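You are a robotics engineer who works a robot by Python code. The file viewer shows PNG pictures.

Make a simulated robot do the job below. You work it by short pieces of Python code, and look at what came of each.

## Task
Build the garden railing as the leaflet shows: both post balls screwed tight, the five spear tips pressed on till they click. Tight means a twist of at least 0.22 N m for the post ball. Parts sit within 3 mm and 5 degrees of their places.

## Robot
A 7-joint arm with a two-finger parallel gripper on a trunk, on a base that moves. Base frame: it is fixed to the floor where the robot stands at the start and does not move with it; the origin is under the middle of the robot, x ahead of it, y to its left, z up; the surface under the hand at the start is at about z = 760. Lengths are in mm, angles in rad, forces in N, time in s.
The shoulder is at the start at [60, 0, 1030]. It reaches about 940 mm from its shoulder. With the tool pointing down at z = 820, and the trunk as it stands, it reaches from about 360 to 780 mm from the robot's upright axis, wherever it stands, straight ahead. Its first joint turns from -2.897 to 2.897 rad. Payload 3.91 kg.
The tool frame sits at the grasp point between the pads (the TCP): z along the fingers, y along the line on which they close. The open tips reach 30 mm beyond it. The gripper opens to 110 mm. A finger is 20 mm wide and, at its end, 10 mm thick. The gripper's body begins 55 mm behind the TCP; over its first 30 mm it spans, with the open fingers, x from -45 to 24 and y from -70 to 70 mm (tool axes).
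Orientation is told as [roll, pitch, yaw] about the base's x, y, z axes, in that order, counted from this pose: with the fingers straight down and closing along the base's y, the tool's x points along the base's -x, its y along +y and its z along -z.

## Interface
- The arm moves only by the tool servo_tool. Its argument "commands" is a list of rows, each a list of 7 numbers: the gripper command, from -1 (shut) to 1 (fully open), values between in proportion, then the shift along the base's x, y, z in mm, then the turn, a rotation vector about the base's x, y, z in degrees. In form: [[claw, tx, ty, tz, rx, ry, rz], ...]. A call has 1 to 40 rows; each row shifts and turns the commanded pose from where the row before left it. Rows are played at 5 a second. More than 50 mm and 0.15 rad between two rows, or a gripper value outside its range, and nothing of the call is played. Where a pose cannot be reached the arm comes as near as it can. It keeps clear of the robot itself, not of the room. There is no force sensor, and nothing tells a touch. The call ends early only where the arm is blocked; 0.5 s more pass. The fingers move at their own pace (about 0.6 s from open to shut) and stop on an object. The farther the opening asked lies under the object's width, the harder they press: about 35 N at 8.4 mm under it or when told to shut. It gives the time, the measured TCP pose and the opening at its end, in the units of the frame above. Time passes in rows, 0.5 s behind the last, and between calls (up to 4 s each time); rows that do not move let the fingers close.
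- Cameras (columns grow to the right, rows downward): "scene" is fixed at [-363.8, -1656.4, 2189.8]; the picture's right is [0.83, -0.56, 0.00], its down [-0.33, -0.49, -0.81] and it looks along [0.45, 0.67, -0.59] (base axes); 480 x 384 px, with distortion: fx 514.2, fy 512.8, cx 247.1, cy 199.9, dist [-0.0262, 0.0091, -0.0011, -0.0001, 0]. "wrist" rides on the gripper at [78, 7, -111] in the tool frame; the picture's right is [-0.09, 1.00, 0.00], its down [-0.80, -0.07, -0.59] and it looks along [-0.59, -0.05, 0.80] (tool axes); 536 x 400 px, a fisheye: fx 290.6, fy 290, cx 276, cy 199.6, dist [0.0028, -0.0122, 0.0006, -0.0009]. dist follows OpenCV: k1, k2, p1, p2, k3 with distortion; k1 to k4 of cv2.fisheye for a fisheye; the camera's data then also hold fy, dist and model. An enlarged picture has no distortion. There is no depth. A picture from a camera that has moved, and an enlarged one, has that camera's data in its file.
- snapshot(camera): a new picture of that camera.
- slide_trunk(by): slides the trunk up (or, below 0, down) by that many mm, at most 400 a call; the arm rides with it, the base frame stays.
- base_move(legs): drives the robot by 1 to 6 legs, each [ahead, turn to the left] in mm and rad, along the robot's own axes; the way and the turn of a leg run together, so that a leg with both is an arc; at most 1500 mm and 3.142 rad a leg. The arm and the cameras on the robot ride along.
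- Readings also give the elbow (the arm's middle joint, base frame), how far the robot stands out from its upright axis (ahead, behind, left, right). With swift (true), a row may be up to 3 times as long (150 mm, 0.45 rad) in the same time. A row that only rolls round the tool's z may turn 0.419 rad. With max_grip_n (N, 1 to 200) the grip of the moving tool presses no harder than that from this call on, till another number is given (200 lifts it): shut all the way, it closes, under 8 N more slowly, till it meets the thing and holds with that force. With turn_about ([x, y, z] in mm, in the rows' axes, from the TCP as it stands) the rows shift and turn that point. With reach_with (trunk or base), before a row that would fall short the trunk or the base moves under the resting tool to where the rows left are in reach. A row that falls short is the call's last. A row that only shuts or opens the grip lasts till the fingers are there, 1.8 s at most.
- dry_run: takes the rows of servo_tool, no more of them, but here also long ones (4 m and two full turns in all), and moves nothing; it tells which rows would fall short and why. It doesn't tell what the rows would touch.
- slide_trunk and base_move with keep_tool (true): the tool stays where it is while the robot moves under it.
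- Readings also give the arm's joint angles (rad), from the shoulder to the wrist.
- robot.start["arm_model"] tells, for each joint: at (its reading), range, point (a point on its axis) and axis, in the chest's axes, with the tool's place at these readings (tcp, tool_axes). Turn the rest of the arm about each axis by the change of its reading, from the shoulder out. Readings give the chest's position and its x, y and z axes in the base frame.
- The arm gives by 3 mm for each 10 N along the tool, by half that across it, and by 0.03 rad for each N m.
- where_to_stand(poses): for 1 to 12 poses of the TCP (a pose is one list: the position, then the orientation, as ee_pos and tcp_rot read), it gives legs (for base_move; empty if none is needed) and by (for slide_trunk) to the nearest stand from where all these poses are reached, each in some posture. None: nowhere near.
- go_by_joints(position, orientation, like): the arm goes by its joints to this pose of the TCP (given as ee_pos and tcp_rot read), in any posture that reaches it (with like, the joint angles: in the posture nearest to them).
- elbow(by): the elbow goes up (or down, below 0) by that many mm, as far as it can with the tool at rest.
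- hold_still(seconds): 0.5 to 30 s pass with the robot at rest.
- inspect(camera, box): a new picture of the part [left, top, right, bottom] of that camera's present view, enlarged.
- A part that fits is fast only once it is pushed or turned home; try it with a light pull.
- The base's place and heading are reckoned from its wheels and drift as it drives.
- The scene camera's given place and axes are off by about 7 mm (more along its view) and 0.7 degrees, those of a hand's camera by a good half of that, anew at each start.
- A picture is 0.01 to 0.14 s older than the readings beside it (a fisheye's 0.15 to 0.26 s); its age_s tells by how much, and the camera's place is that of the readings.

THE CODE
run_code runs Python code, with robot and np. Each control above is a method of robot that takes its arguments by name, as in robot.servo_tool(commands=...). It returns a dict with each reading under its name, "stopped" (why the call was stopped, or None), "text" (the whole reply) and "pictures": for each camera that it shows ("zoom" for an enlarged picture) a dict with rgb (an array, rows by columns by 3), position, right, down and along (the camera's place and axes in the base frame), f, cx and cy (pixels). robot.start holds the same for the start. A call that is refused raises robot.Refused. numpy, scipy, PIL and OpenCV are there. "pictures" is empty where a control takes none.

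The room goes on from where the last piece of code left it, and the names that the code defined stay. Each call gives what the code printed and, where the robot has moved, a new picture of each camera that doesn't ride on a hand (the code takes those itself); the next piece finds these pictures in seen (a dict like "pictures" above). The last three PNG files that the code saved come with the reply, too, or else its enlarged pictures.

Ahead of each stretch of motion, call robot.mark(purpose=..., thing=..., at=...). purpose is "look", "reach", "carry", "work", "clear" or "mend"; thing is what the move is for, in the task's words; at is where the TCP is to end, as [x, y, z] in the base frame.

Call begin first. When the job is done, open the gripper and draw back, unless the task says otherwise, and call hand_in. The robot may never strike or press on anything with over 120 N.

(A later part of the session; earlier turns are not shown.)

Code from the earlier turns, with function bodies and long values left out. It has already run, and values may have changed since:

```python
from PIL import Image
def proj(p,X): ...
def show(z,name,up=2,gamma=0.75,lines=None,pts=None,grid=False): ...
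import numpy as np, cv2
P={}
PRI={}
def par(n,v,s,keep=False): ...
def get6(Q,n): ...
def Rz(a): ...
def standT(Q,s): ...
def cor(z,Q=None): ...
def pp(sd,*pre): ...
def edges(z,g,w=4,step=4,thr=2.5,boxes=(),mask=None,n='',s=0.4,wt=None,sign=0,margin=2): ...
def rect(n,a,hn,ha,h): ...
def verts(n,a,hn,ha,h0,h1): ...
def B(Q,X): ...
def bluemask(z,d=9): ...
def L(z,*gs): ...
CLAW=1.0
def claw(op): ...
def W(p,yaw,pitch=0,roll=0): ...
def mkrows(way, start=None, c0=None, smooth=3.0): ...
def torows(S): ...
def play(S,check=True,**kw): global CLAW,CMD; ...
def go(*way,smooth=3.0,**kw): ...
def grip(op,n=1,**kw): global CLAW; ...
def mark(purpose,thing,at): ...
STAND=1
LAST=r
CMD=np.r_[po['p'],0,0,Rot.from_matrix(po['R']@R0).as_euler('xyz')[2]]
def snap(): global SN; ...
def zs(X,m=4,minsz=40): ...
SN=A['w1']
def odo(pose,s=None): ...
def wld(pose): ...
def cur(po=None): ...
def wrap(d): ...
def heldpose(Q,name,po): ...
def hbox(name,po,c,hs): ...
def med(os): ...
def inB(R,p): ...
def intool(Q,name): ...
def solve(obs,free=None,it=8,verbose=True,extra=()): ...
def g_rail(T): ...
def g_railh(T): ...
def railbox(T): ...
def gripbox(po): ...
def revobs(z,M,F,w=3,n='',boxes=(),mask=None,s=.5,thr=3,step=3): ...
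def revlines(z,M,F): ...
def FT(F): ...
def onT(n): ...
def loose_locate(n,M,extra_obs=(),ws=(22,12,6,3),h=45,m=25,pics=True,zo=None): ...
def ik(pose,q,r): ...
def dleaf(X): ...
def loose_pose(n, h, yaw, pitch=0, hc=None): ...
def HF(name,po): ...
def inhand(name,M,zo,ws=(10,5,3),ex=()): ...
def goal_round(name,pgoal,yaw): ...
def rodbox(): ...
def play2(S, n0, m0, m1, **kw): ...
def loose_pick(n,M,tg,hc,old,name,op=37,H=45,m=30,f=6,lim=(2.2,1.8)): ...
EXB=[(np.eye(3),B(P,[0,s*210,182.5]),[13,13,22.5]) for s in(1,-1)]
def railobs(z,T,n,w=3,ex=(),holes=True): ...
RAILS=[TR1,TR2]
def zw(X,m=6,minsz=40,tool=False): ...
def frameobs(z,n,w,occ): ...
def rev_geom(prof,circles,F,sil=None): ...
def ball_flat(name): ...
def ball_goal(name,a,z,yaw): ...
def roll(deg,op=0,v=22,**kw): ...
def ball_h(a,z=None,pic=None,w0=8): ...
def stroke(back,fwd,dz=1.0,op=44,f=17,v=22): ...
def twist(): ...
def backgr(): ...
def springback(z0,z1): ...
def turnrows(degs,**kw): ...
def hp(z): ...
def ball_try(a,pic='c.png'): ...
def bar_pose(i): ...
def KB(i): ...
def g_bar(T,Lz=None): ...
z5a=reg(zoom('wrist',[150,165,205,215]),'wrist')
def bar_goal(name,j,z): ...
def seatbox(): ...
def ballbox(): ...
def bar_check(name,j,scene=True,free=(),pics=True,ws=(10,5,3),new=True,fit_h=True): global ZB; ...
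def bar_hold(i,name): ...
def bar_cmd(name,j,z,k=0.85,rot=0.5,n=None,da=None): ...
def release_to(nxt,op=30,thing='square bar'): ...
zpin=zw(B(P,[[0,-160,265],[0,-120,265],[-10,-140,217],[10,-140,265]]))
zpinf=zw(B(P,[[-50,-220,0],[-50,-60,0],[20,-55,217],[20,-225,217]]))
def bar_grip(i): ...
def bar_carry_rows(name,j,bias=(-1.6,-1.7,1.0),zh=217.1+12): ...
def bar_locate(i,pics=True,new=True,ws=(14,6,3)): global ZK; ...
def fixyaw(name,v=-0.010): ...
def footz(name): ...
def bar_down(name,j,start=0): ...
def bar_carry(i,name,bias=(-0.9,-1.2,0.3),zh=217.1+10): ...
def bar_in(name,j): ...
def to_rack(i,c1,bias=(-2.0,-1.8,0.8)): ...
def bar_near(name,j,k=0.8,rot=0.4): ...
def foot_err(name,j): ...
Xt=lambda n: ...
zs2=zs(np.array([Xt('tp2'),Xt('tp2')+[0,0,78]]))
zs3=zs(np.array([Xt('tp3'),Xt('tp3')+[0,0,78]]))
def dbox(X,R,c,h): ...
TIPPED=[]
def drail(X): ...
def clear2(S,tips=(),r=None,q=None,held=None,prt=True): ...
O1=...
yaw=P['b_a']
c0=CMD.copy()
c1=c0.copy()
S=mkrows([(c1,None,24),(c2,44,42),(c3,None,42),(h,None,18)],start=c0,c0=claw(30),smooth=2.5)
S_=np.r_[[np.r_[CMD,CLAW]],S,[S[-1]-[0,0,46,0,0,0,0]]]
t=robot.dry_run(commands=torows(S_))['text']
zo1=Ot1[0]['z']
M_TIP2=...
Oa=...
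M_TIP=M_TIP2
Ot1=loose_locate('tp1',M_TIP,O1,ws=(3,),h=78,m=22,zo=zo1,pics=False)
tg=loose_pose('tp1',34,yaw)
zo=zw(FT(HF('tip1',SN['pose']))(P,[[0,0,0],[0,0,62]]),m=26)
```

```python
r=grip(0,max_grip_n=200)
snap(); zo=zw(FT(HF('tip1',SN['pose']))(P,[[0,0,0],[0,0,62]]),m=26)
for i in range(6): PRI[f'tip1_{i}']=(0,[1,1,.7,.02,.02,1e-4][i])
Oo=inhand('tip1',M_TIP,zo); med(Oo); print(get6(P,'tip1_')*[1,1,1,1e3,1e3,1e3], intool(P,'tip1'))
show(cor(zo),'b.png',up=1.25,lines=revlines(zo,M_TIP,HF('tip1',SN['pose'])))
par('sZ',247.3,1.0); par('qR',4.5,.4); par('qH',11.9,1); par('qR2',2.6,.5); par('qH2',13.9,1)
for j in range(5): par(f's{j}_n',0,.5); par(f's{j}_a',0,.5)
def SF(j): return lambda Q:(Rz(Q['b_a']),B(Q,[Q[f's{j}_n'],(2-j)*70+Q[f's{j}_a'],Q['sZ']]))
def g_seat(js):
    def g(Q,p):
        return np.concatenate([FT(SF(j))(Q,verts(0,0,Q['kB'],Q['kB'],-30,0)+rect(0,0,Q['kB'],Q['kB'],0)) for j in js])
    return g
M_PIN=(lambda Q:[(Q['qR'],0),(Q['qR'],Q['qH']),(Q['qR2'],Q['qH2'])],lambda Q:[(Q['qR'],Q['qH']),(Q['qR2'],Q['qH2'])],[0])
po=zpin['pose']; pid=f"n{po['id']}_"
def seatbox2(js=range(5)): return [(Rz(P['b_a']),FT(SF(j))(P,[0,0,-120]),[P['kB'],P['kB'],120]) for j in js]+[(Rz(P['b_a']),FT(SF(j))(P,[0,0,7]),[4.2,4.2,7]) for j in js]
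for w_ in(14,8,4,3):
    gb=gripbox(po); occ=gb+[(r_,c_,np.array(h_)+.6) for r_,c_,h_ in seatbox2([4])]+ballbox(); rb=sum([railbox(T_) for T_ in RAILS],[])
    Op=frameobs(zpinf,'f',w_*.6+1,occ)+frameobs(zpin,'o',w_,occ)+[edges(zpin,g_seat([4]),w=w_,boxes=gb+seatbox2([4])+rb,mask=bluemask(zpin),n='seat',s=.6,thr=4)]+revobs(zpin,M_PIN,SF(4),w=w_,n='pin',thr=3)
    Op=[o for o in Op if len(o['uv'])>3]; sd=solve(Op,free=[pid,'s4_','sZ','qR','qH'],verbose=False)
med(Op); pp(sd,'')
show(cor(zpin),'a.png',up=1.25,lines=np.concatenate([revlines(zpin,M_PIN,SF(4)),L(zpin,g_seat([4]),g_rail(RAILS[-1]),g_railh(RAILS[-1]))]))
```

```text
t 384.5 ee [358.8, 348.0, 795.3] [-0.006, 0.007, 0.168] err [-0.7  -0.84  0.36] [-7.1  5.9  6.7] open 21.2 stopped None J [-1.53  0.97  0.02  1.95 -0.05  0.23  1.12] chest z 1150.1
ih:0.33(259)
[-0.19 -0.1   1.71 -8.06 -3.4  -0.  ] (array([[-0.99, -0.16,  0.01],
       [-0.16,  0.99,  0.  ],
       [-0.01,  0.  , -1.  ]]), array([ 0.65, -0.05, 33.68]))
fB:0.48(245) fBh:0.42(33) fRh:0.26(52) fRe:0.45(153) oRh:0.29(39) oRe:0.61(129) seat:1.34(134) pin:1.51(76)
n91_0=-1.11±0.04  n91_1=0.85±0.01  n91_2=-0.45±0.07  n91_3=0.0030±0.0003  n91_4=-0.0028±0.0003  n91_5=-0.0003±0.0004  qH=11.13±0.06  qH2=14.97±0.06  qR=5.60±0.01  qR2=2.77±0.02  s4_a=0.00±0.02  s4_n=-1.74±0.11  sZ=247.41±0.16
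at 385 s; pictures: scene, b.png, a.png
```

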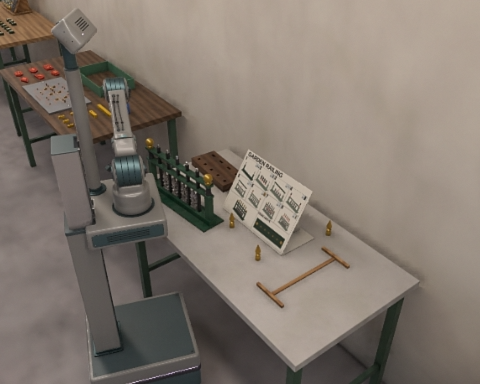

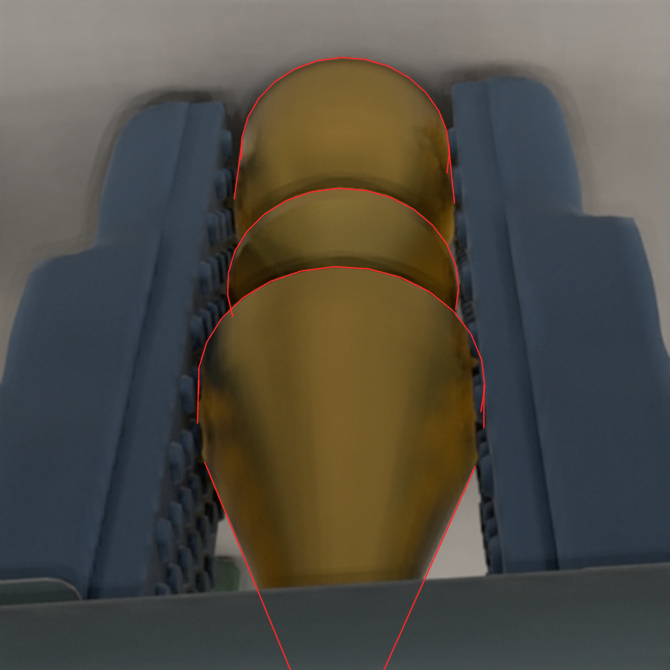

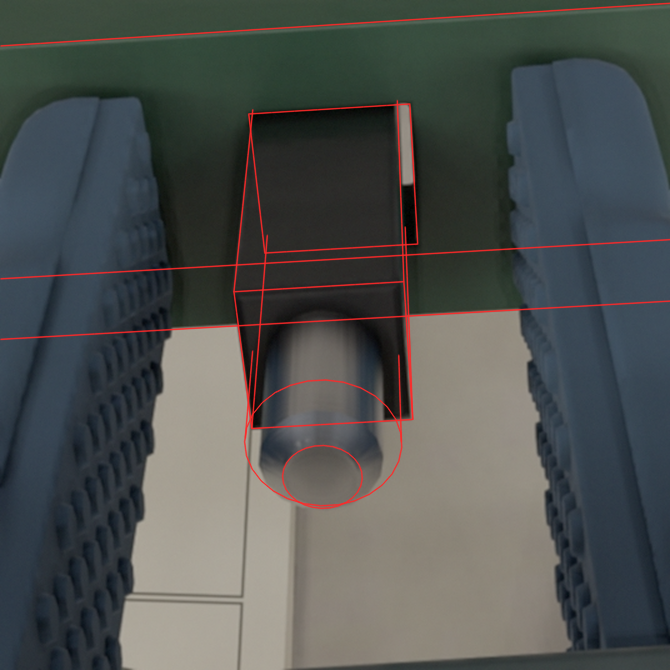

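```python
par('qR',4.4,.1); par('qH',11.9,1); par('qR2',2.6,.3); par('qH2',14.3,1); P['s4_n']=-.5
zt1=zs(B(P,[[0,-150,210],[0,10,275]])); zt2=zs(B(P,[[0,-10,210],[0,150,275]]))
for w_ in(6,4,3):
    gb=gripbox(po); occ=gb+[(r_,c_,np.array(h_)+.6) for r_,c_,h_ in seatbox2([4])]+ballbox(); rb=sum([railbox(T_) for T_ in RAILS],[])
    Op=frameobs(zpinf,'f',w_*.6+1,occ)+frameobs(zpin,'o',w_,occ)+[edges(zpin,g_seat([4]),w=w_*2,boxes=gb+seatbox2([4])+rb,mask=bluemask(zpin),n='seat',s=1.2,thr=4)]+revobs(zpin,M_PIN,SF(4),w=w_*1.5,n='pin',thr=3,s=1.0)
    for z,n,js in((zt1,'s1',[2,3,4]),(zt2,'s2',[0,1,2])):
        Op+=[edges(z,g_seat(js),w=w_,boxes=seatbox2()+rb+ballbox(),n=n,s=.4,thr=4,step=2)]
        for j in js: Op+=revobs(z,M_PIN,SF(j),w=w_,n=n+'p%d'%j,thr=4,step=2)
    Op=[o for o in Op if len(o['uv'])>3]; sd=solve(Op,free=[pid,'s4_','s3_','s2_','s1_','s0_','sZ','qR','qH'],verbose=False)
med(Op); pp(sd,'')
show(cor(zpin),'a.png',up=1.25,lines=np.concatenate([revlines(zpin,M_PIN,SF(4)),L(zpin,g_seat([4]),g_rail(RAILS[-1]),g_railh(RAILS[-1]))]))
for z,f,js in((zt1,'b.png',[2,3,4]),(zt2,'c.png',[0,1,2])): show(cor(z),f,up=2,lines=np.concatenate([revlines(z,M_PIN,SF(j)) for j in js]+[L(z,g_seat(js),g_railh(RAILS[-1]))]))
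```

```text
fB:0.29(244) fBh:0.15(34) fRh:0.20(64) fRe:0.24(155) oRh:0.25(79) oRe:1.34(128) seat:1.62(130) pin:0.94(82) s1:0.64(280) s1p2:0.28(70) s1p3:0.36(64) s1p4:0.37(73) s2:0.58(273) s2p0:0.40(58) s2p1:0.35(62) s2p2:0.26(71)
n91_0=-1.16±0.04  n91_1=0.90±0.02  n91_2=-0.11±0.07  n91_3=0.0012±0.0003  n91_4=-0.0027±0.0003  n91_5=-0.0006±0.0004  qH=11.73±0.06  qH2=13.62±0.06  qR=4.39±0.01  qR2=2.81±0.02  s0_a=0.43±0.09  s0_n=0.42±0.07  s1_a=0.71±0.09  s1_n=0.27±0.06  s2_a=0.49±0.07  s2_n=0.05±0.05  s3_a=0.73±0.08  s3_n=0.43±0.07  s4_a=-0.15±0.02  s4_n=-0.36±0.03  sZ=247.40±0.07
at 385 s; pictures: a.png, b.png, c.png
```

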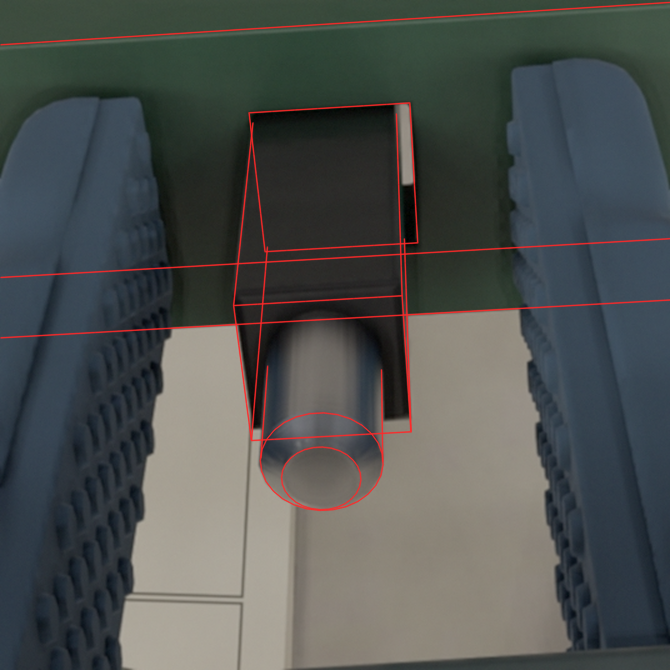

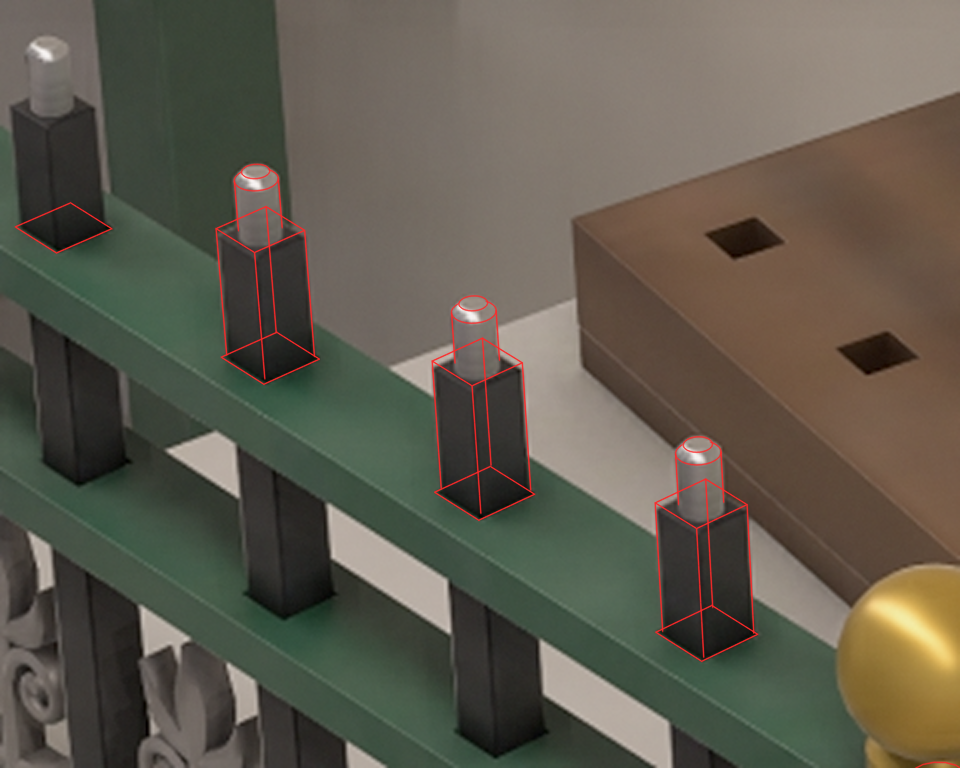

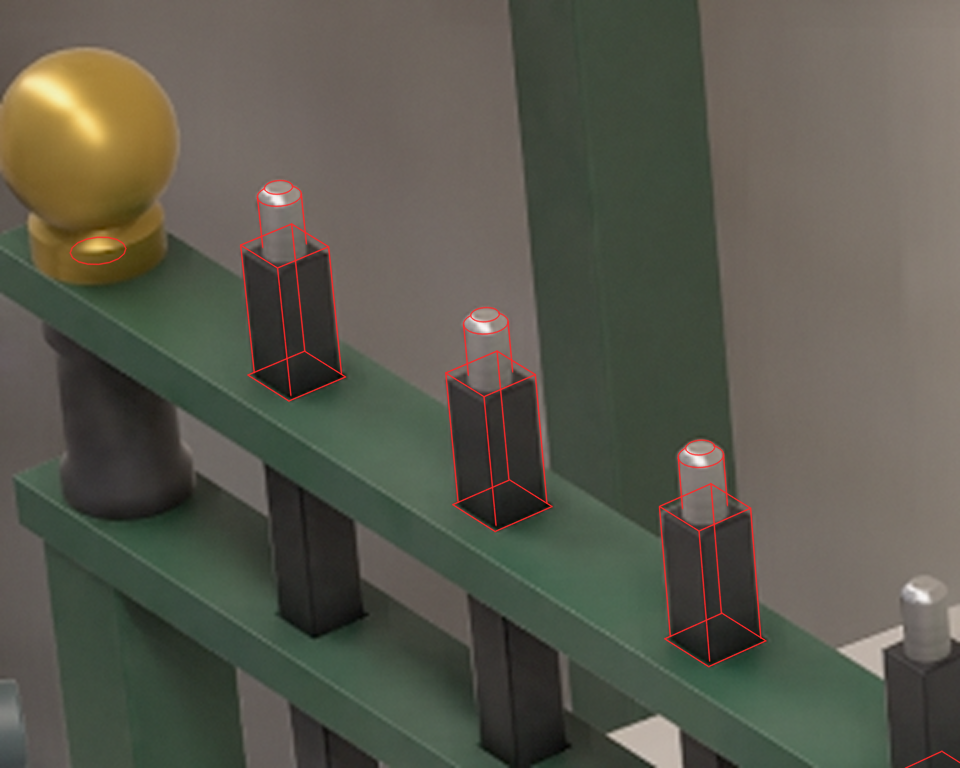

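```python
P['sZ']=246.4; P['qH']=12.7; P['qH2']=14.6
def pin(j,z): return B(P,[P[f's{j}_n'],(2-j)*70+P[f's{j}_a'],z])
g=goal_round('tip1',pin(2,268),P['b_a']); g[:3]-=(-0.9,-1.2,0.5)
c1=CMD.copy(); c1[2]+=50
c2=g.copy(); c2[:3]=odo(W(B(P,[-100,110,0]),0))[:3]; c2[2]=g[2]-10
c3=g.copy(); c3[:3]=odo(W(B(P,[-35,22,0]),0))[:3]; c3[2]=g[2]+14
c4=g.copy(); c4[2]+=7
S=mkrows([(c1,None,25),(c2,None,44),(c3,None,40),(c4,None,22),(g,None,7)],smooth=2.5)
print(np.round(S[:,:3])); q,o=clear2(S,[],held=34); t=robot.dry_run(commands=torows(S))['text']; print(t[:300])
```

```text
[[ 360.  349.  795.]
 [ 360.  349.  800.]
 [ 360.  349.  813.]
 [ 360.  345.  836.]
 [ 364.  333.  865.]
 [ 369.  312.  898.]
 [ 375.  289.  932.]
 [ 381.  265.  966.]
 [ 387.  242.  999.]
 [ 395.  218. 1030.]
 [ 411.  194. 1052.]
 [ 434.  169. 1065.]
 [ 459.  145. 1072.]
 [ 482.  128. 1074.]
 [ 501.  119. 1072.]
 [ 511.  115. 1068.]
 [ 515.  114. 1065.]
 [ 515.  114. 1063.]]
{'fore-rail': (61, 2), 'table': (0, 0), 'wrist-rail': (40, 2), 'body-rail': (40, 7), 'fing-rail': (10, 17), 'held-rail': (6, 17)} q [-0.94  0.18 -0.08  2.28  0.03  0.69  0.37]
every row is in reach
at 385 s; pictures: scene
```

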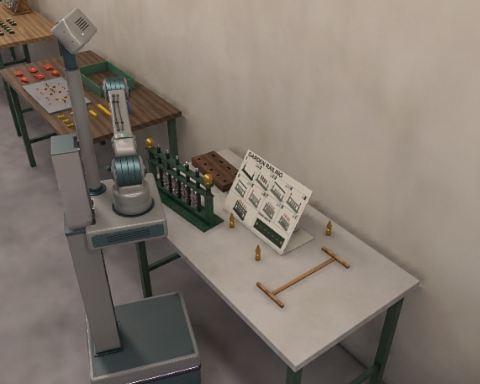

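```python
def tipbox(js): return [(np.eye(3),pin(j,246.4+39),[12,12,39]) for j in js]
def tip_check(name,j,scene=True,pics=True,ws=(12,7,4,3),fit_h=True,new=True,free=()):
    global ZT
    a=(2-j)*70
    if new: snap()
    po=SN['pose']; F=HF(name,po); gb=gripbox(po); pid=f"n{po['id']}_"
    if new:
        zo=zw(np.r_[FT(F)(P,[[0,0,0],[0,0,60]]),B(P,[[0,a,217],[0,a,160]])],m=24)
        zf=zw(B(P,[[-55,a-90,0],[-55,a+90,0],[10,a+85,240],[10,a-85,240]]))
        zz=zs(B(P,[[0,a,225],[0,a,325]])) if scene else None
        ZT=(zo,zf,zz)
    zo,zf,zz=ZT
    for w_ in ws:
        hb=[hbox(name,po,[0,0,39],[12,12,40])]; rb=sum([railbox(T_) for T_ in RAILS],[]); sb=seatbox2(); tb=tipbox(TIPPED)
        occ=hb+gb+tb+ballbox()+[(r_,c_,np.array(h_)+.6) for r_,c_,h_ in sb]+EXB
        O=frameobs(zo,'o',w_,occ)+frameobs(zf,'f',w_*.6+1,occ)
        O+=[edges(zf,g_railh(RAILS[0]),w=w_*.5+1,boxes=rb+occ,mask=bluemask(zf),n='fLh',s=.5,step=3)]
        O+=[edges(zf,g_seat(range(5)),w=w_*.5+1,boxes=sb+rb+hb+gb+tb+ballbox(),mask=bluemask(zf),n='fS',s=.7,thr=5),edges(zo,g_seat([j]),w=w_,boxes=sb+rb+hb+gb+tb,mask=bluemask(zo),n='oS',s=1.0,thr=5)]
        O+=revobs(zo,M_TIP,F,w=w_*.7+1,n='ih',thr=2.5,boxes=gb,s=.7)
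        if scene and zz is not None:
            O+=revobs(zz,M_TIP,F,w=w_*.5+1,n='sc',thr=5,boxes=gb,s=.4,mask=bluemask(zz))
        O=[o for o in O if len(o['uv'])>3]; sd=solve(O,free=[pid]+([name] if fit_h else [])+list(free),verbose=False)
    med(O); R,p=heldpose(P,name,po)
    print('base n,a,z',inB(R,p)[:3]-[P[f's{j}_n'],a+P[f's{j}_a'],0],'tilt',1000*(Rz(P['b_a']).T@R[:,2])[:2],'in tool',intool(P,name)[1],'true-cmd',wrap(cur()-wld(CMD))*[1,1,1,1e3,1e3,1e3])
    if pics:
        ln=lambda z:np.concatenate([revlines(z,M_TIP,F),L(z,g_seat([j]),g_railh(RAILS[-1])),revlines(z,M_PIN,SF(j))])
        show(cor(zo),'a.png',up=1.25,lines=ln(zo))
        if scene and zz is not None: show(cor(zz),'c.png',up=1.5,lines=ln(zz))
    return O,sd
mark('carry','spear tip',wld(g)); play(S)
O,sd=tip_check('tip1',2)
```

```text
t 388.3 ee [514.7, 113.5, 1065.2] [-0.005, 0.008, 0.168] err [-0.18 -0.56  1.74] [-6.9 -0.4  6.7] open 21.2 stopped None J [-0.94  0.18 -0.08  2.28  0.02  0.69  0.37] chest z 1150.1
oRh:0.21(57) oRe:0.38(169) fB:0.28(263) fBh:0.16(23) fRh:0.17(62) fRe:0.11(96) fLh:0.37(34) fS:1.02(66) oS:1.33(37) ih:0.39(137) sc:0.60(13)
base n,a,z [  0.51   0.29 267.13] tilt [0.12 6.37] in tool [ 0.03 -0.12 34.98] true-cmd [-1.22 -0.69  0.93 -5.33 -3.56  7.4 ]
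at 388 s; pictures: scene, a.png, c.png
```

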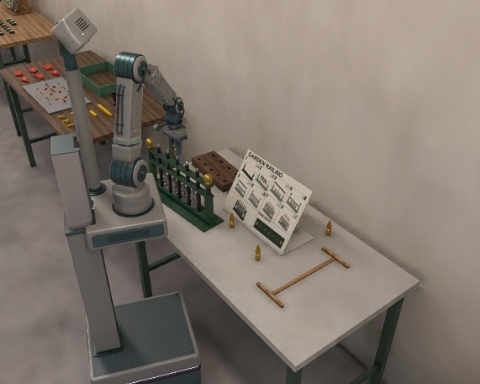

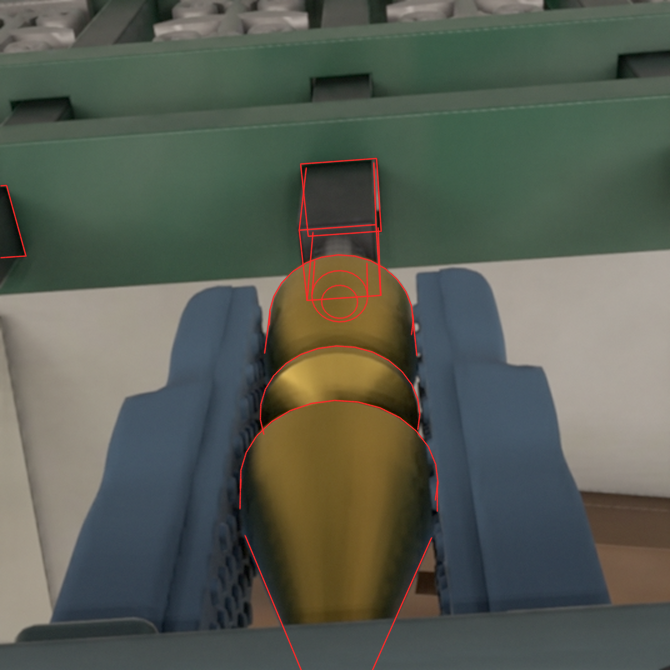

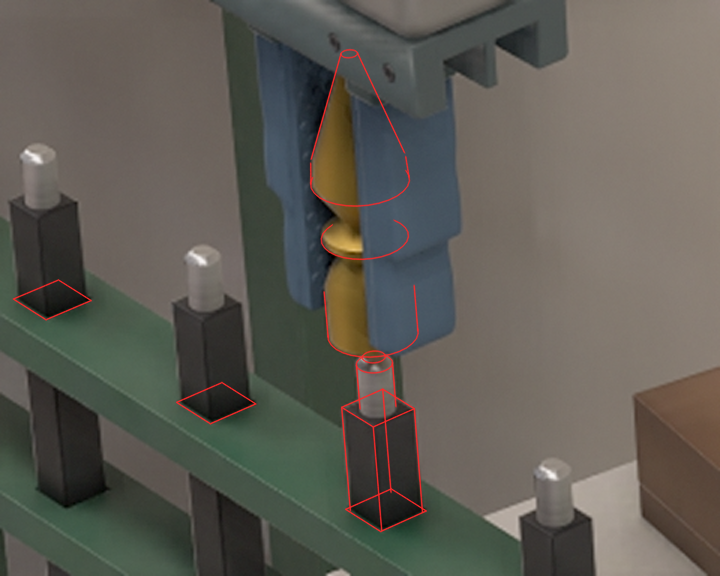

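```python
def tip_cmd(name,j,z,k=0.8):
    R,p=heldpose(P,name,SN['pose']); d=standT(P,STAND)[0].T@(pin(j,z)-p); c=CMD.copy(); c[:3]+=d*[k,k,1]; return c
c=tip_cmd('tip1',2,253); c1=c.copy(); c1[2]+=9
r=go((c1,None,5),(c,None,4),smooth=0.8)
O,sd=tip_check('tip1',2,fit_h=False)
```

```text
t 389.7 ee [514.1, 112.0, 1051.1] [-0.003, 0.006, 0.168] err [-0.41 -1.77  1.77] [-4.6 -2.   6.7] open 21.2 stopped None J [-0.94  0.2  -0.08  2.3   0.03  0.65  0.37] chest z 1150.2
oRh:0.23(42) oRe:0.34(167) fB:0.36(261) fBh:0.13(22) fRh:0.12(59) fRe:0.16(89) fLh:0.36(38) fS:1.02(57) oS:0.64(15) ih:0.66(147) sc:0.91(16)
base n,a,z [ -0.15  -0.41 255.14] tilt [-1.45  5.07] in tool [ 0.03 -0.12 34.98] true-cmd [-1.44 -1.24  3.07 -4.05 -5.14  7.75]
at 390 s; pictures: scene, a.png, c.png
```

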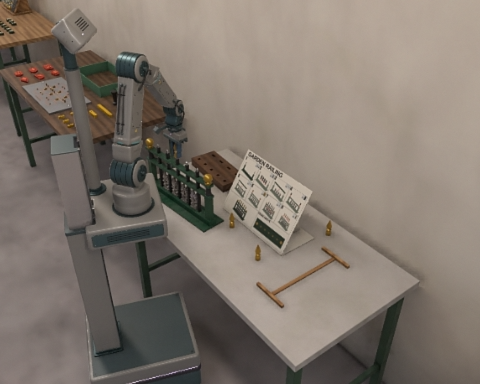

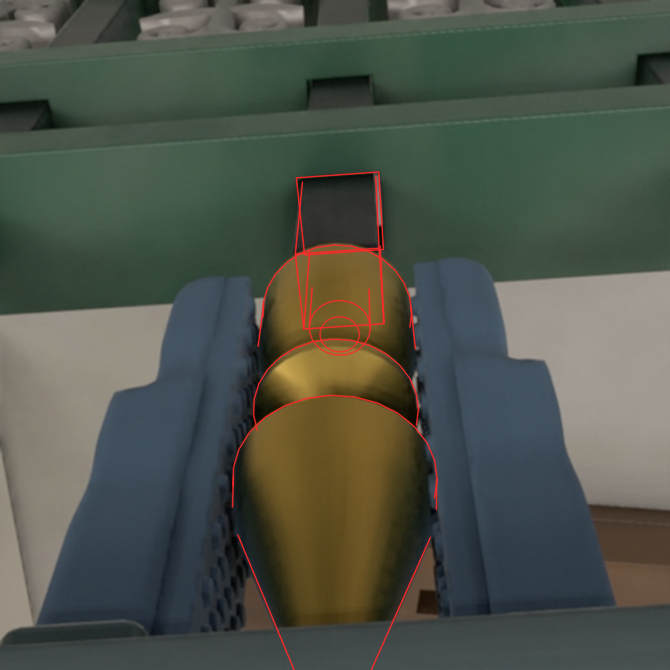

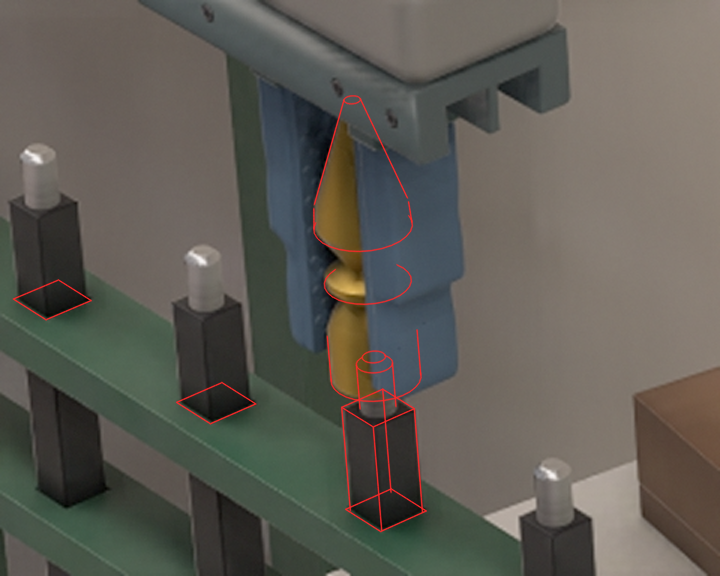

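```python
mark('work','spear tip',pin(2,246.4+35))
c=CMD.copy(); c[2]-=10; c[1]+=0.3
r=go((c,None,4),smooth=0.6)
O,sd=tip_check('tip1',2,fit_h=True)
```

```text
t 390.8 ee [514.7, 112.8, 1043.5] [-0.005, 0.006, 0.168] err [ 0.19 -1.27  4.17] [-6.5 -2.3  6.7] open 21.2 stopped None J [-0.93  0.22 -0.07  2.3   0.03  0.62  0.37] chest z 1149.3
oRh:0.14(40) oRe:0.30(194) fB:0.37(261) fBh:0.12(21) fRh:0.10(56) fRe:0.22(99) fLh:0.31(40) fS:1.08(57) oS:0.76(15) ih:0.21(136) sc:0.21(13)
base n,a,z [ -0.06   0.27 246.59] tilt [5.19 2.09] in tool [ 0.34 -0.05 34.92] true-cmd [-1.12 -0.88  4.46 -4.16 -4.84  8.26]
at 391 s; pictures: scene, a.png, c.png
```

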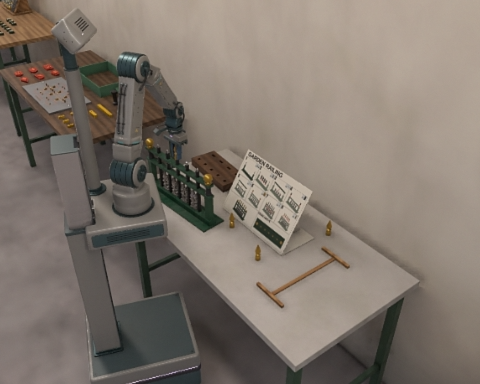

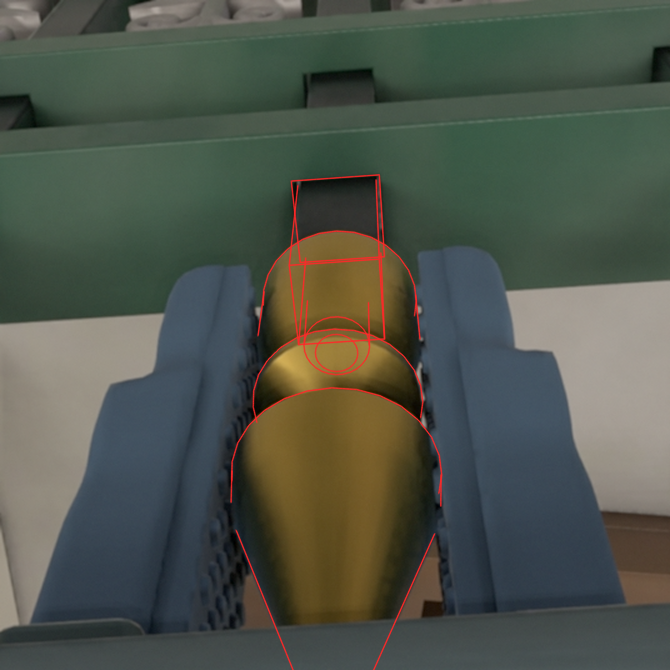

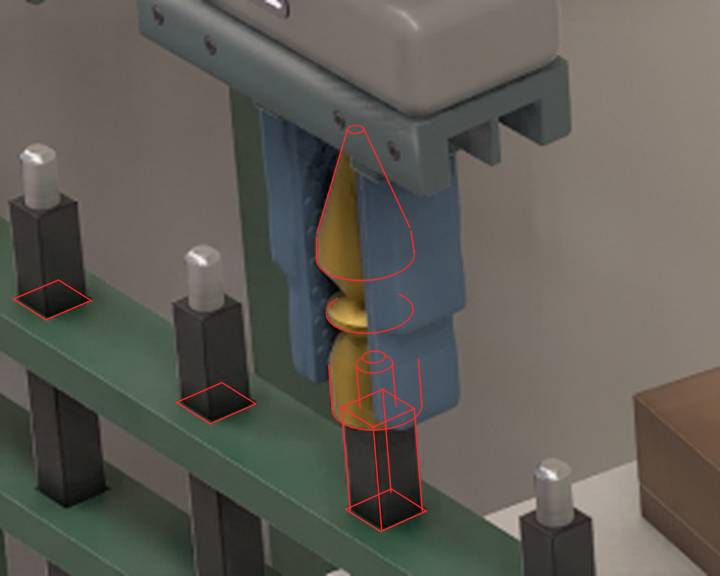

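```python
c=CMD.copy(); c[2]-=7
r=go((c,None,3.5),smooth=0.4)
O,sd=tip_check('tip1',2,fit_h=True)
zq=zs(B(P,[[0,0,235],[0,0,275]]),minsz=24); show(cor(zq),'b.png',up=1.5)
```

```text
t 391.6 ee [514.7, 112.8, 1043.2] [-0.002, 0.002, 0.167] err [ 0.19 -1.27 10.87] [-2.9 -5.8  5.7] open 21.2 stopped None J [-0.93  0.23 -0.07  2.3   0.03  0.62  0.37] chest z 1150.5
oRh:0.22(38) oRe:0.39(186) fB:0.35(262) fBh:0.14(21) fRh:0.14(56) fRe:0.19(110) fLh:0.24(40) fS:1.10(63) oS:0.86(12) ih:0.33(141) sc:0.61(13)
base n,a,z [ -0.24   0.29 246.44] tilt [-2.08  1.93] in tool [ 0.61 -0.01 34.15] true-cmd [-1.16 -0.95 10.54 -2.84 -8.66  8.12]
at 392 s; pictures: scene, a.png, c.png, b.png
```

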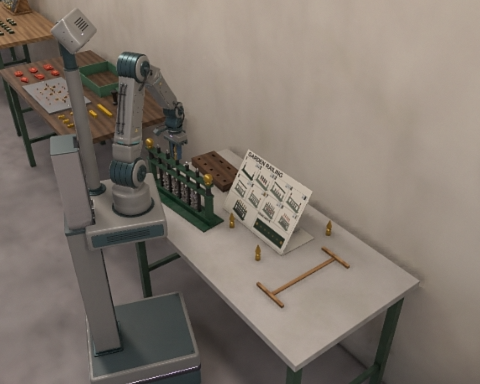

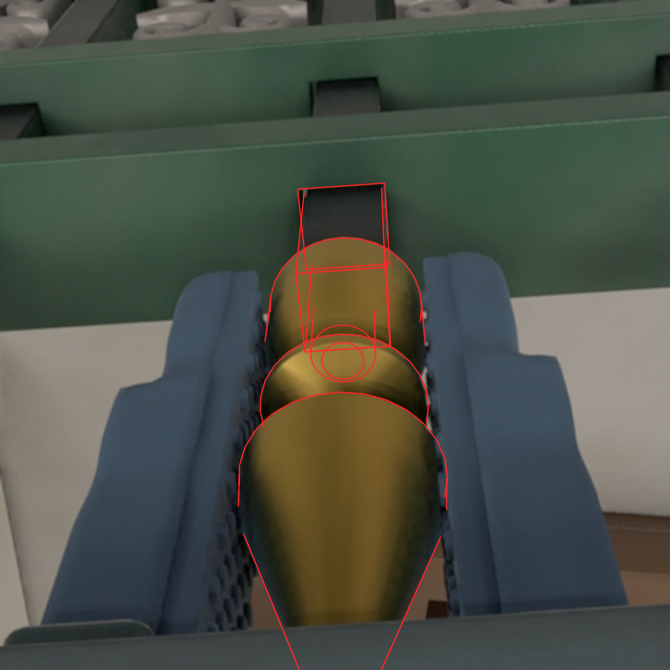

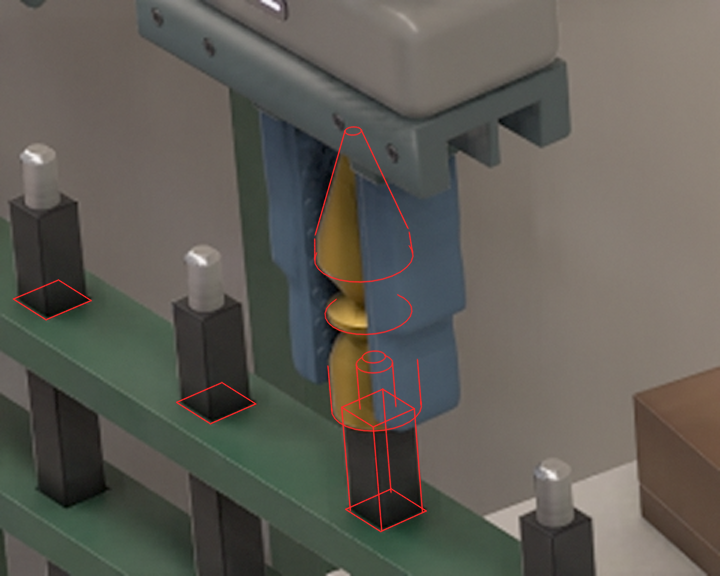

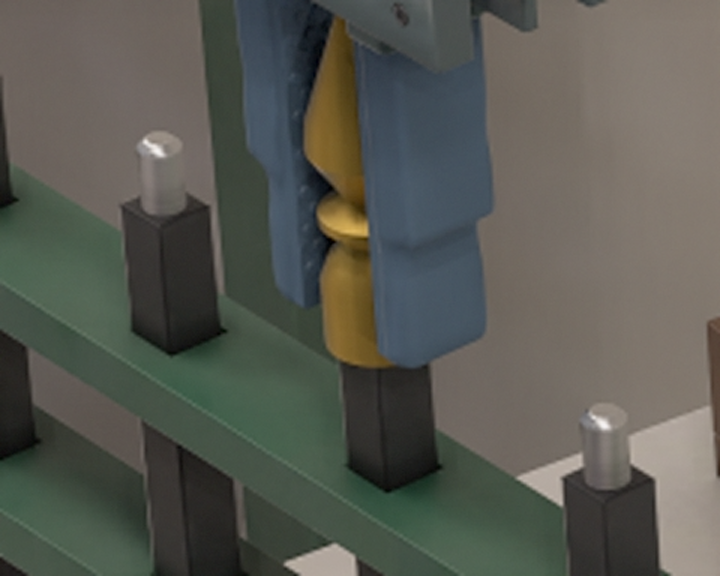

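```python
c=CMD.copy(); c[2]+=13.8
r=go((c,None,6),smooth=0.8)
O,sd=tip_check('tip1',2,fit_h=True)
zq2=zs(B(P,[[0,0,235],[0,0,275]]),minsz=24); show(cor(zq2),'b.png',up=1.5)
```

```text
t 392.8 ee [513.7, 111.0, 1048.5] [-0.003, 0.008, 0.168] err [-0.81 -3.07  2.37] [-4.9 -0.   6.7] open 21.2 stopped None J [-0.93  0.22 -0.07  2.3   0.03  0.64  0.37] chest z 1150.1
oRh:0.37(40) oRe:0.52(184) fB:0.29(261) fBh:0.18(22) fRh:0.13(56) fRe:0.13(92) fLh:0.27(37) fS:1.22(58) oS:2.80(14) ih:0.63(144) sc:1.04(15)
base n,a,z [ -0.37   0.42 250.06] tilt [-2.61  3.63] in tool [ 0.87 -0.05 33.15] true-cmd [-0.9  -0.7  -0.65 -3.77 -3.49  8.39]
at 393 s; pictures: scene, a.png, c.png, b.png
```

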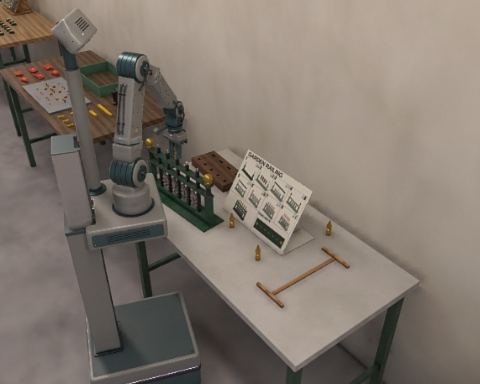

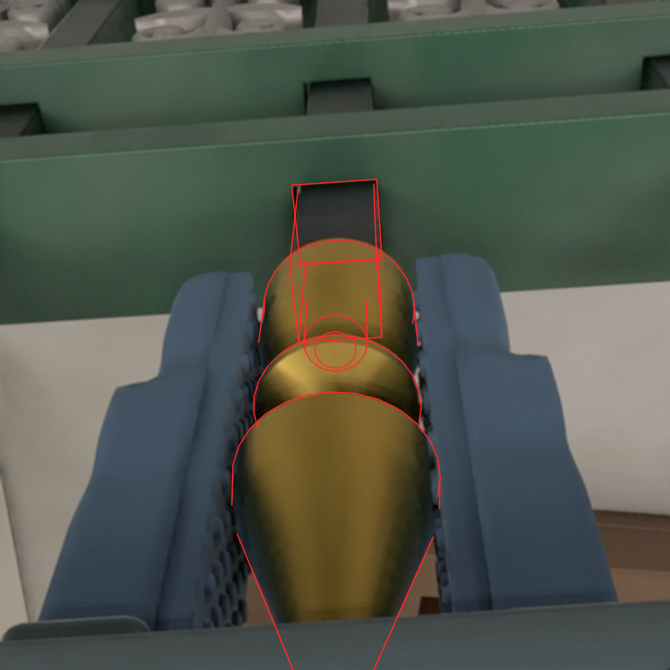

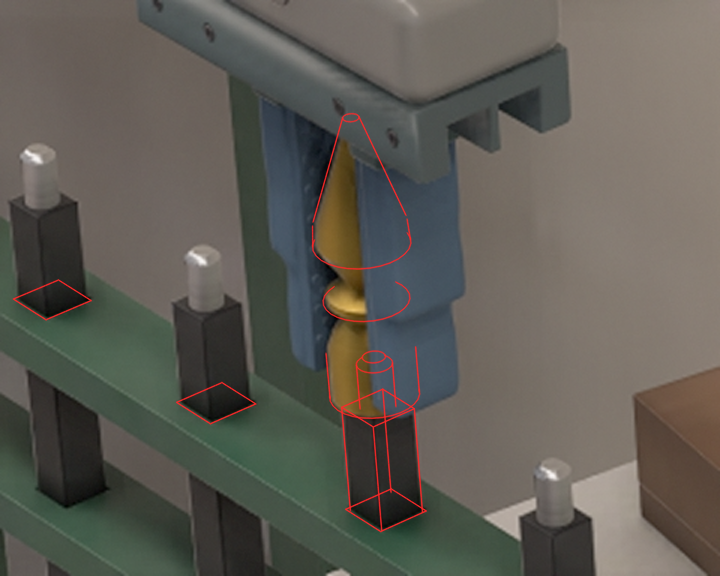

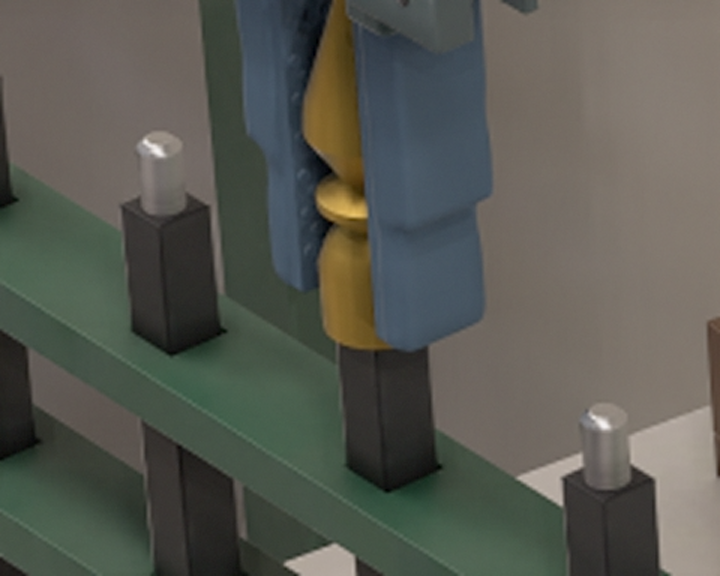

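```python
def crop(z,X,hw,up=8,gamma=0.55):
    q=proj(cor(z),[X])[0]; x,y=int(q[0]),int(q[1]); im=z['rgb'][max(y-hw,0):y+hw,max(x-hw,0):x+hw].astype(np.float32)/255
    return (np.clip(cv2.resize(im**gamma,None,fx=up,fy=up,interpolation=cv2.INTER_CUBIC),0,1)*255).astype(np.uint8)
Image.fromarray(np.concatenate([crop(zq,pin(2,243),45,5),crop(zq2,pin(2,243),45,5),crop(zq2,pin(1,243),45,5)],1)).save('a.png')
```

```text
at 393 s; pictures: a.png
```

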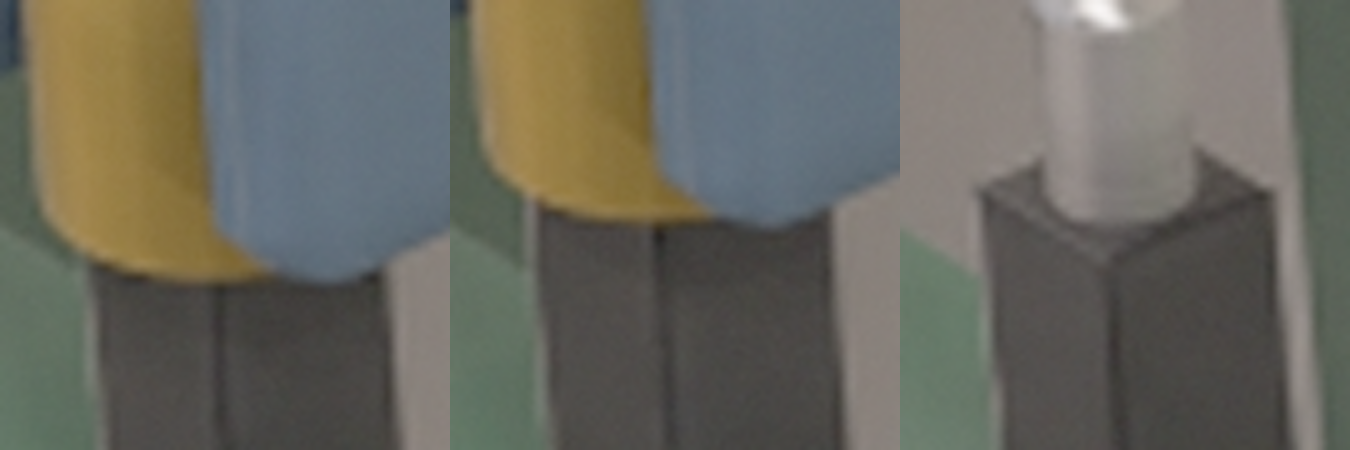

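```python
c=CMD.copy(); c[2]-=7.5
r=go((c,None,5),smooth=0.6)
TIPPED.append(2)
for yw in(-0.3,-0.15,0,0.156,0.3,0.45,0.6):
    tg=odo(loose_pose('tp2',34,yw)); h=tg.copy(); h[2]=1075
    S=mkrows([(tg,40,60)],start=h,c0=claw(44),smooth=0.1); print(yw,end=' '); 
    q0=ik(wld(h),np.array(LAST['joint angles']),LAST); q,o=clear2(S,q=q0)
```

```text
t 393.7 ee [515.0, 112.9, 1042.5] [-0.003, 0.008, 0.168] err [ 0.49 -1.17  3.87] [-4.9 -0.   6.7] open 21.2 stopped None J [-0.93  0.23 -0.07  2.3   0.03  0.62  0.37] chest z 1150.4
-0.3 {'fore-rail': (31, 5), 'table': (4, 5), 'wrist-leaf': (67, 5), 'wrist-rail': (34, 3), 'body-leaf': (43, 5), 'body-rail': (44, 3), 'cam-rail': (1, 4), 'fing-leaf': (29, 5), 'fing-rail': (21, 5)} q [-0.15  0.95 -0.08  2.07  0.5   0.14 -0.4 ]
-0.15 {'fore-rail': (31, 5), 'table': (4, 5), 'wrist-leaf': (67, 5), 'wrist-rail': (34, 4), 'body-leaf': (44, 5), 'body-rail': (39, 3), 'cam-rail': (12, 4), 'fing-leaf': (33, 5), 'fing-rail': (20, 5)} q [-0.15  0.95 -0.08  2.07  0.47  0.14 -0.52]
0 {'fore-rail': (31, 5), 'table': (4, 5), 'wrist-leaf': (67, 5), 'wrist-rail': (33, 4), 'body-leaf': (45, 5), 'body-rail': (30, 3), 'cam-rail': (25, 4), 'fing-leaf': (37, 5), 'fing-rail': (21, 5)} q [-0.14  0.95 -0.07  2.07  0.41  0.14 -0.62]
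0.156 {'fore-rail': (31, 5), 'table': (4, 5), 'wrist-leaf': (67, 5), 'wrist-rail': (32, 4), 'body-leaf': (44, 5), 'body-rail': (22, 3), 'cam-rail': (37, 5), 'fing-leaf': (35, 5), 'fing-rail': (22, 5)} q [-0.13  0.95 -0.05  2.07  0.33  0.14 -0.7 ]
0.3 {'fore-rail': (32, 5), 'table': (4, 5), 'wrist-leaf': (67, 5), 'wrist-rail': (30, 4), 'body-leaf': (43, 5), 'body-rail': (17, 3), 'cam-rail': (47, 5), 'fing-leaf': (31, 5), 'fing-rail': (21, 5)} q [-0.11  0.95 -0.04  2.07  0.25  0.13 -0.77]
0.45 {'fore-rail': (32, 5), 'table': (4, 5), 'wrist-leaf': (67, 5), 'wrist-rail': (28, 4), 'body-leaf': (43, 5), 'body-rail': (17, 4), 'cam-rail': (58, 5), 'fing-leaf': (27, 5), 'fing-rail': (20, 5)} q [-0.1   0.95 -0.02  2.07  0.14  0.13 -0.81]
0.6 {'fore-rail': (32, 5), 'table': (4, 5), 'wrist-leaf': (67, 5), 'wrist-rail': (26, 4), 'body-leaf': (43, 5), 'body-rail': (20, 4), 'cam-rail': (68, 5), 'fing-leaf': (24, 5), 'fing-rail': (20, 5)} q [-0.08  0.95 -0.    2.07  0.03  0.13 -0.86]
at 394 s; pictures: scene
```

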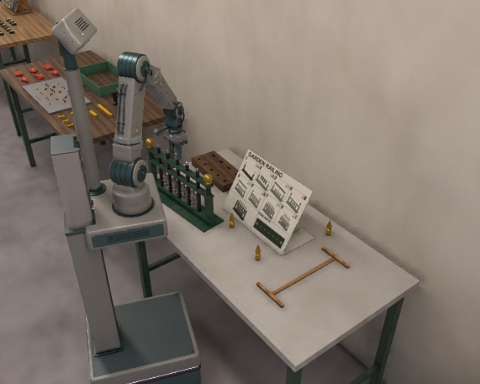

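```python
yaw2=0.08
nb=np.r_[Rz(P['b_a'])[:,0],0,0,0]
c0=CMD.copy(); c0[2]+=3.5
c1=c0+nb*38; c1[2]+=34
tg=loose_pose('tp2',34,yaw2); h=odo(tg); h[2]+=46; h[:3]-=(-0.8,-0.8,0.5)
c2=h.copy(); c2[:3]+=[-2,12,0]; c2[2]=1082
c3=h.copy(); c3[:3]+=[6,-6,0]; c3[2]=985
c4=h.copy(); c4[2]+=45
S=mkrows([(c1,None,22),(c2,44,44),(c3,None,36),(c4,None,32),(h,None,16)],start=c0,c0=claw(38),smooth=2.5)
print(np.round(S[:,:3])); q,o=clear2(S,['tp2'])
S_=np.r_[[np.r_[CMD,CLAW]],S,[S[-1]-[0,0,23,0,0,0,0]],[S[-1]-[0,0,46,0,0,0,0]]]
t=robot.dry_run(commands=torows(S_))['text']; print(t[:300])
```

```text
[[ 515.  114. 1042.]
 [ 518.  115. 1045.]
 [ 527.  116. 1054.]
 [ 542.  114. 1066.]
 [ 555.   95. 1074.]
 [ 566.   60. 1077.]
 [ 577.   17. 1078.]
 [ 587.  -26. 1079.]
 [ 597.  -68. 1080.]
 [ 607. -110. 1081.]
 [ 615. -142. 1071.]
 [ 620. -160. 1047.]
 [ 623. -167. 1012.]
 [ 624. -170.  978.]
 [ 623. -170.  946.]
 [ 621. -168.  915.]
 [ 620. -167.  888.]
 [ 619. -166.  868.]
 [ 619. -166.  853.]
 [ 619. -166.  843.]
 [ 619. -166.  840.]]
{'fore-rail': (38, 20), 'table': (50, 20), 'wrist-rail': (17, 0), 'wrist-tp2': (64, 20), 'body-leaf': (67, 20), 'body-rail': (10, 0), 'body-tp2': (56, 20), 'cam-rail': (31, 19), 'fing-leaf': (56, 20), 'fing-rail': (5, 1), 'fing-tp2': (9, 20)} q [-0.16  0.83 -0.09  2.11  0.32  0.21 -0.61]
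every row is in reach
at 394 s; pictures: scene
```

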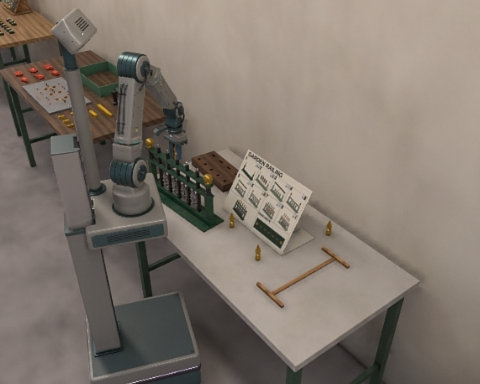

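```python
c1=c0+nb*50; c1[2]+=38
S=mkrows([(c1,None,24),(c2,44,44),(c3,None,36),(c4,None,32),(h,None,16)],start=c0,c0=claw(40),smooth=2.5)
q,o=clear2(S,['tp2'])
mark('clear','spear tip',wld(c1)); go((c0,40,3),smooth=1.0)
mark('reach','spear tip',tg); play(S)
Otp2=revobs(zs2,M_TIP,onT('tp2'),w=4,n='s',thr=4)
snap(); Ot2=loose_locate('tp2',M_TIP,Otp2,ws=(30,15,6,3),h=78,m=22)
print(wrap(loose_pose('tp2',34,yaw2)-cur())*[1,1,1,1e3,1e3,1e3]); show(cor(SN),'a.png',up=1.5)
zq=zs(B(P,[[0,0,215],[0,0,330]])); F2=lambda Q:(np.eye(3),pin(2,246.4)); show(cor(zq),'c.png',up=1.5,lines=revlines(zq,M_TIP,F2))
```

```text
{'fore-rail': (38, 21), 'table': (50, 21), 'wrist-rail': (17, 0), 'wrist-tp2': (64, 21), 'body-leaf': (67, 21), 'body-rail': (10, 0), 'body-tp2': (56, 21), 'cam-rail': (31, 20), 'fing-leaf': (56, 21), 'fing-rail': (6, 1), 'fing-tp2': (9, 21)} q [-0.16  0.83 -0.09  2.11  0.32  0.21 -0.6 ]
t 394.7 ee [514.7, 112.6, 1042.5] [-0.002, 0.006, 0.168] err [ 0.19 -1.47  0.37] [-3.6 -1.9  6.7] open 40.5 stopped None J [-0.93  0.22 -0.07  2.31  0.03  0.62  0.37] chest z 1150.2
t 399.2 ee [619.3, -169.3, 842.6] [-0.001, 0.003, 0.087] err [ 0.01 -3.3   2.59] [-1.3  2.9  2. ] open 44.1 stopped None J [-0.16  0.82 -0.09  2.11  0.31  0.22 -0.6 ] chest z 1150.1
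o:0.44(379)
n134_0=-0.05±0.10  n134_1=0.44±0.07  n134_2=1.16±0.15  n134_3=-0.0013±0.0005  n134_4=0.0009±0.0008  n134_5=-0.0000±0.0015  tp2_x=619.50±0.05  tp2_y=-167.86±0.06
[ -0.07   0.44 -49.15   2.5    0.2   -1.63]
at 399 s; pictures: scene, b.png, a.png, c.png
```

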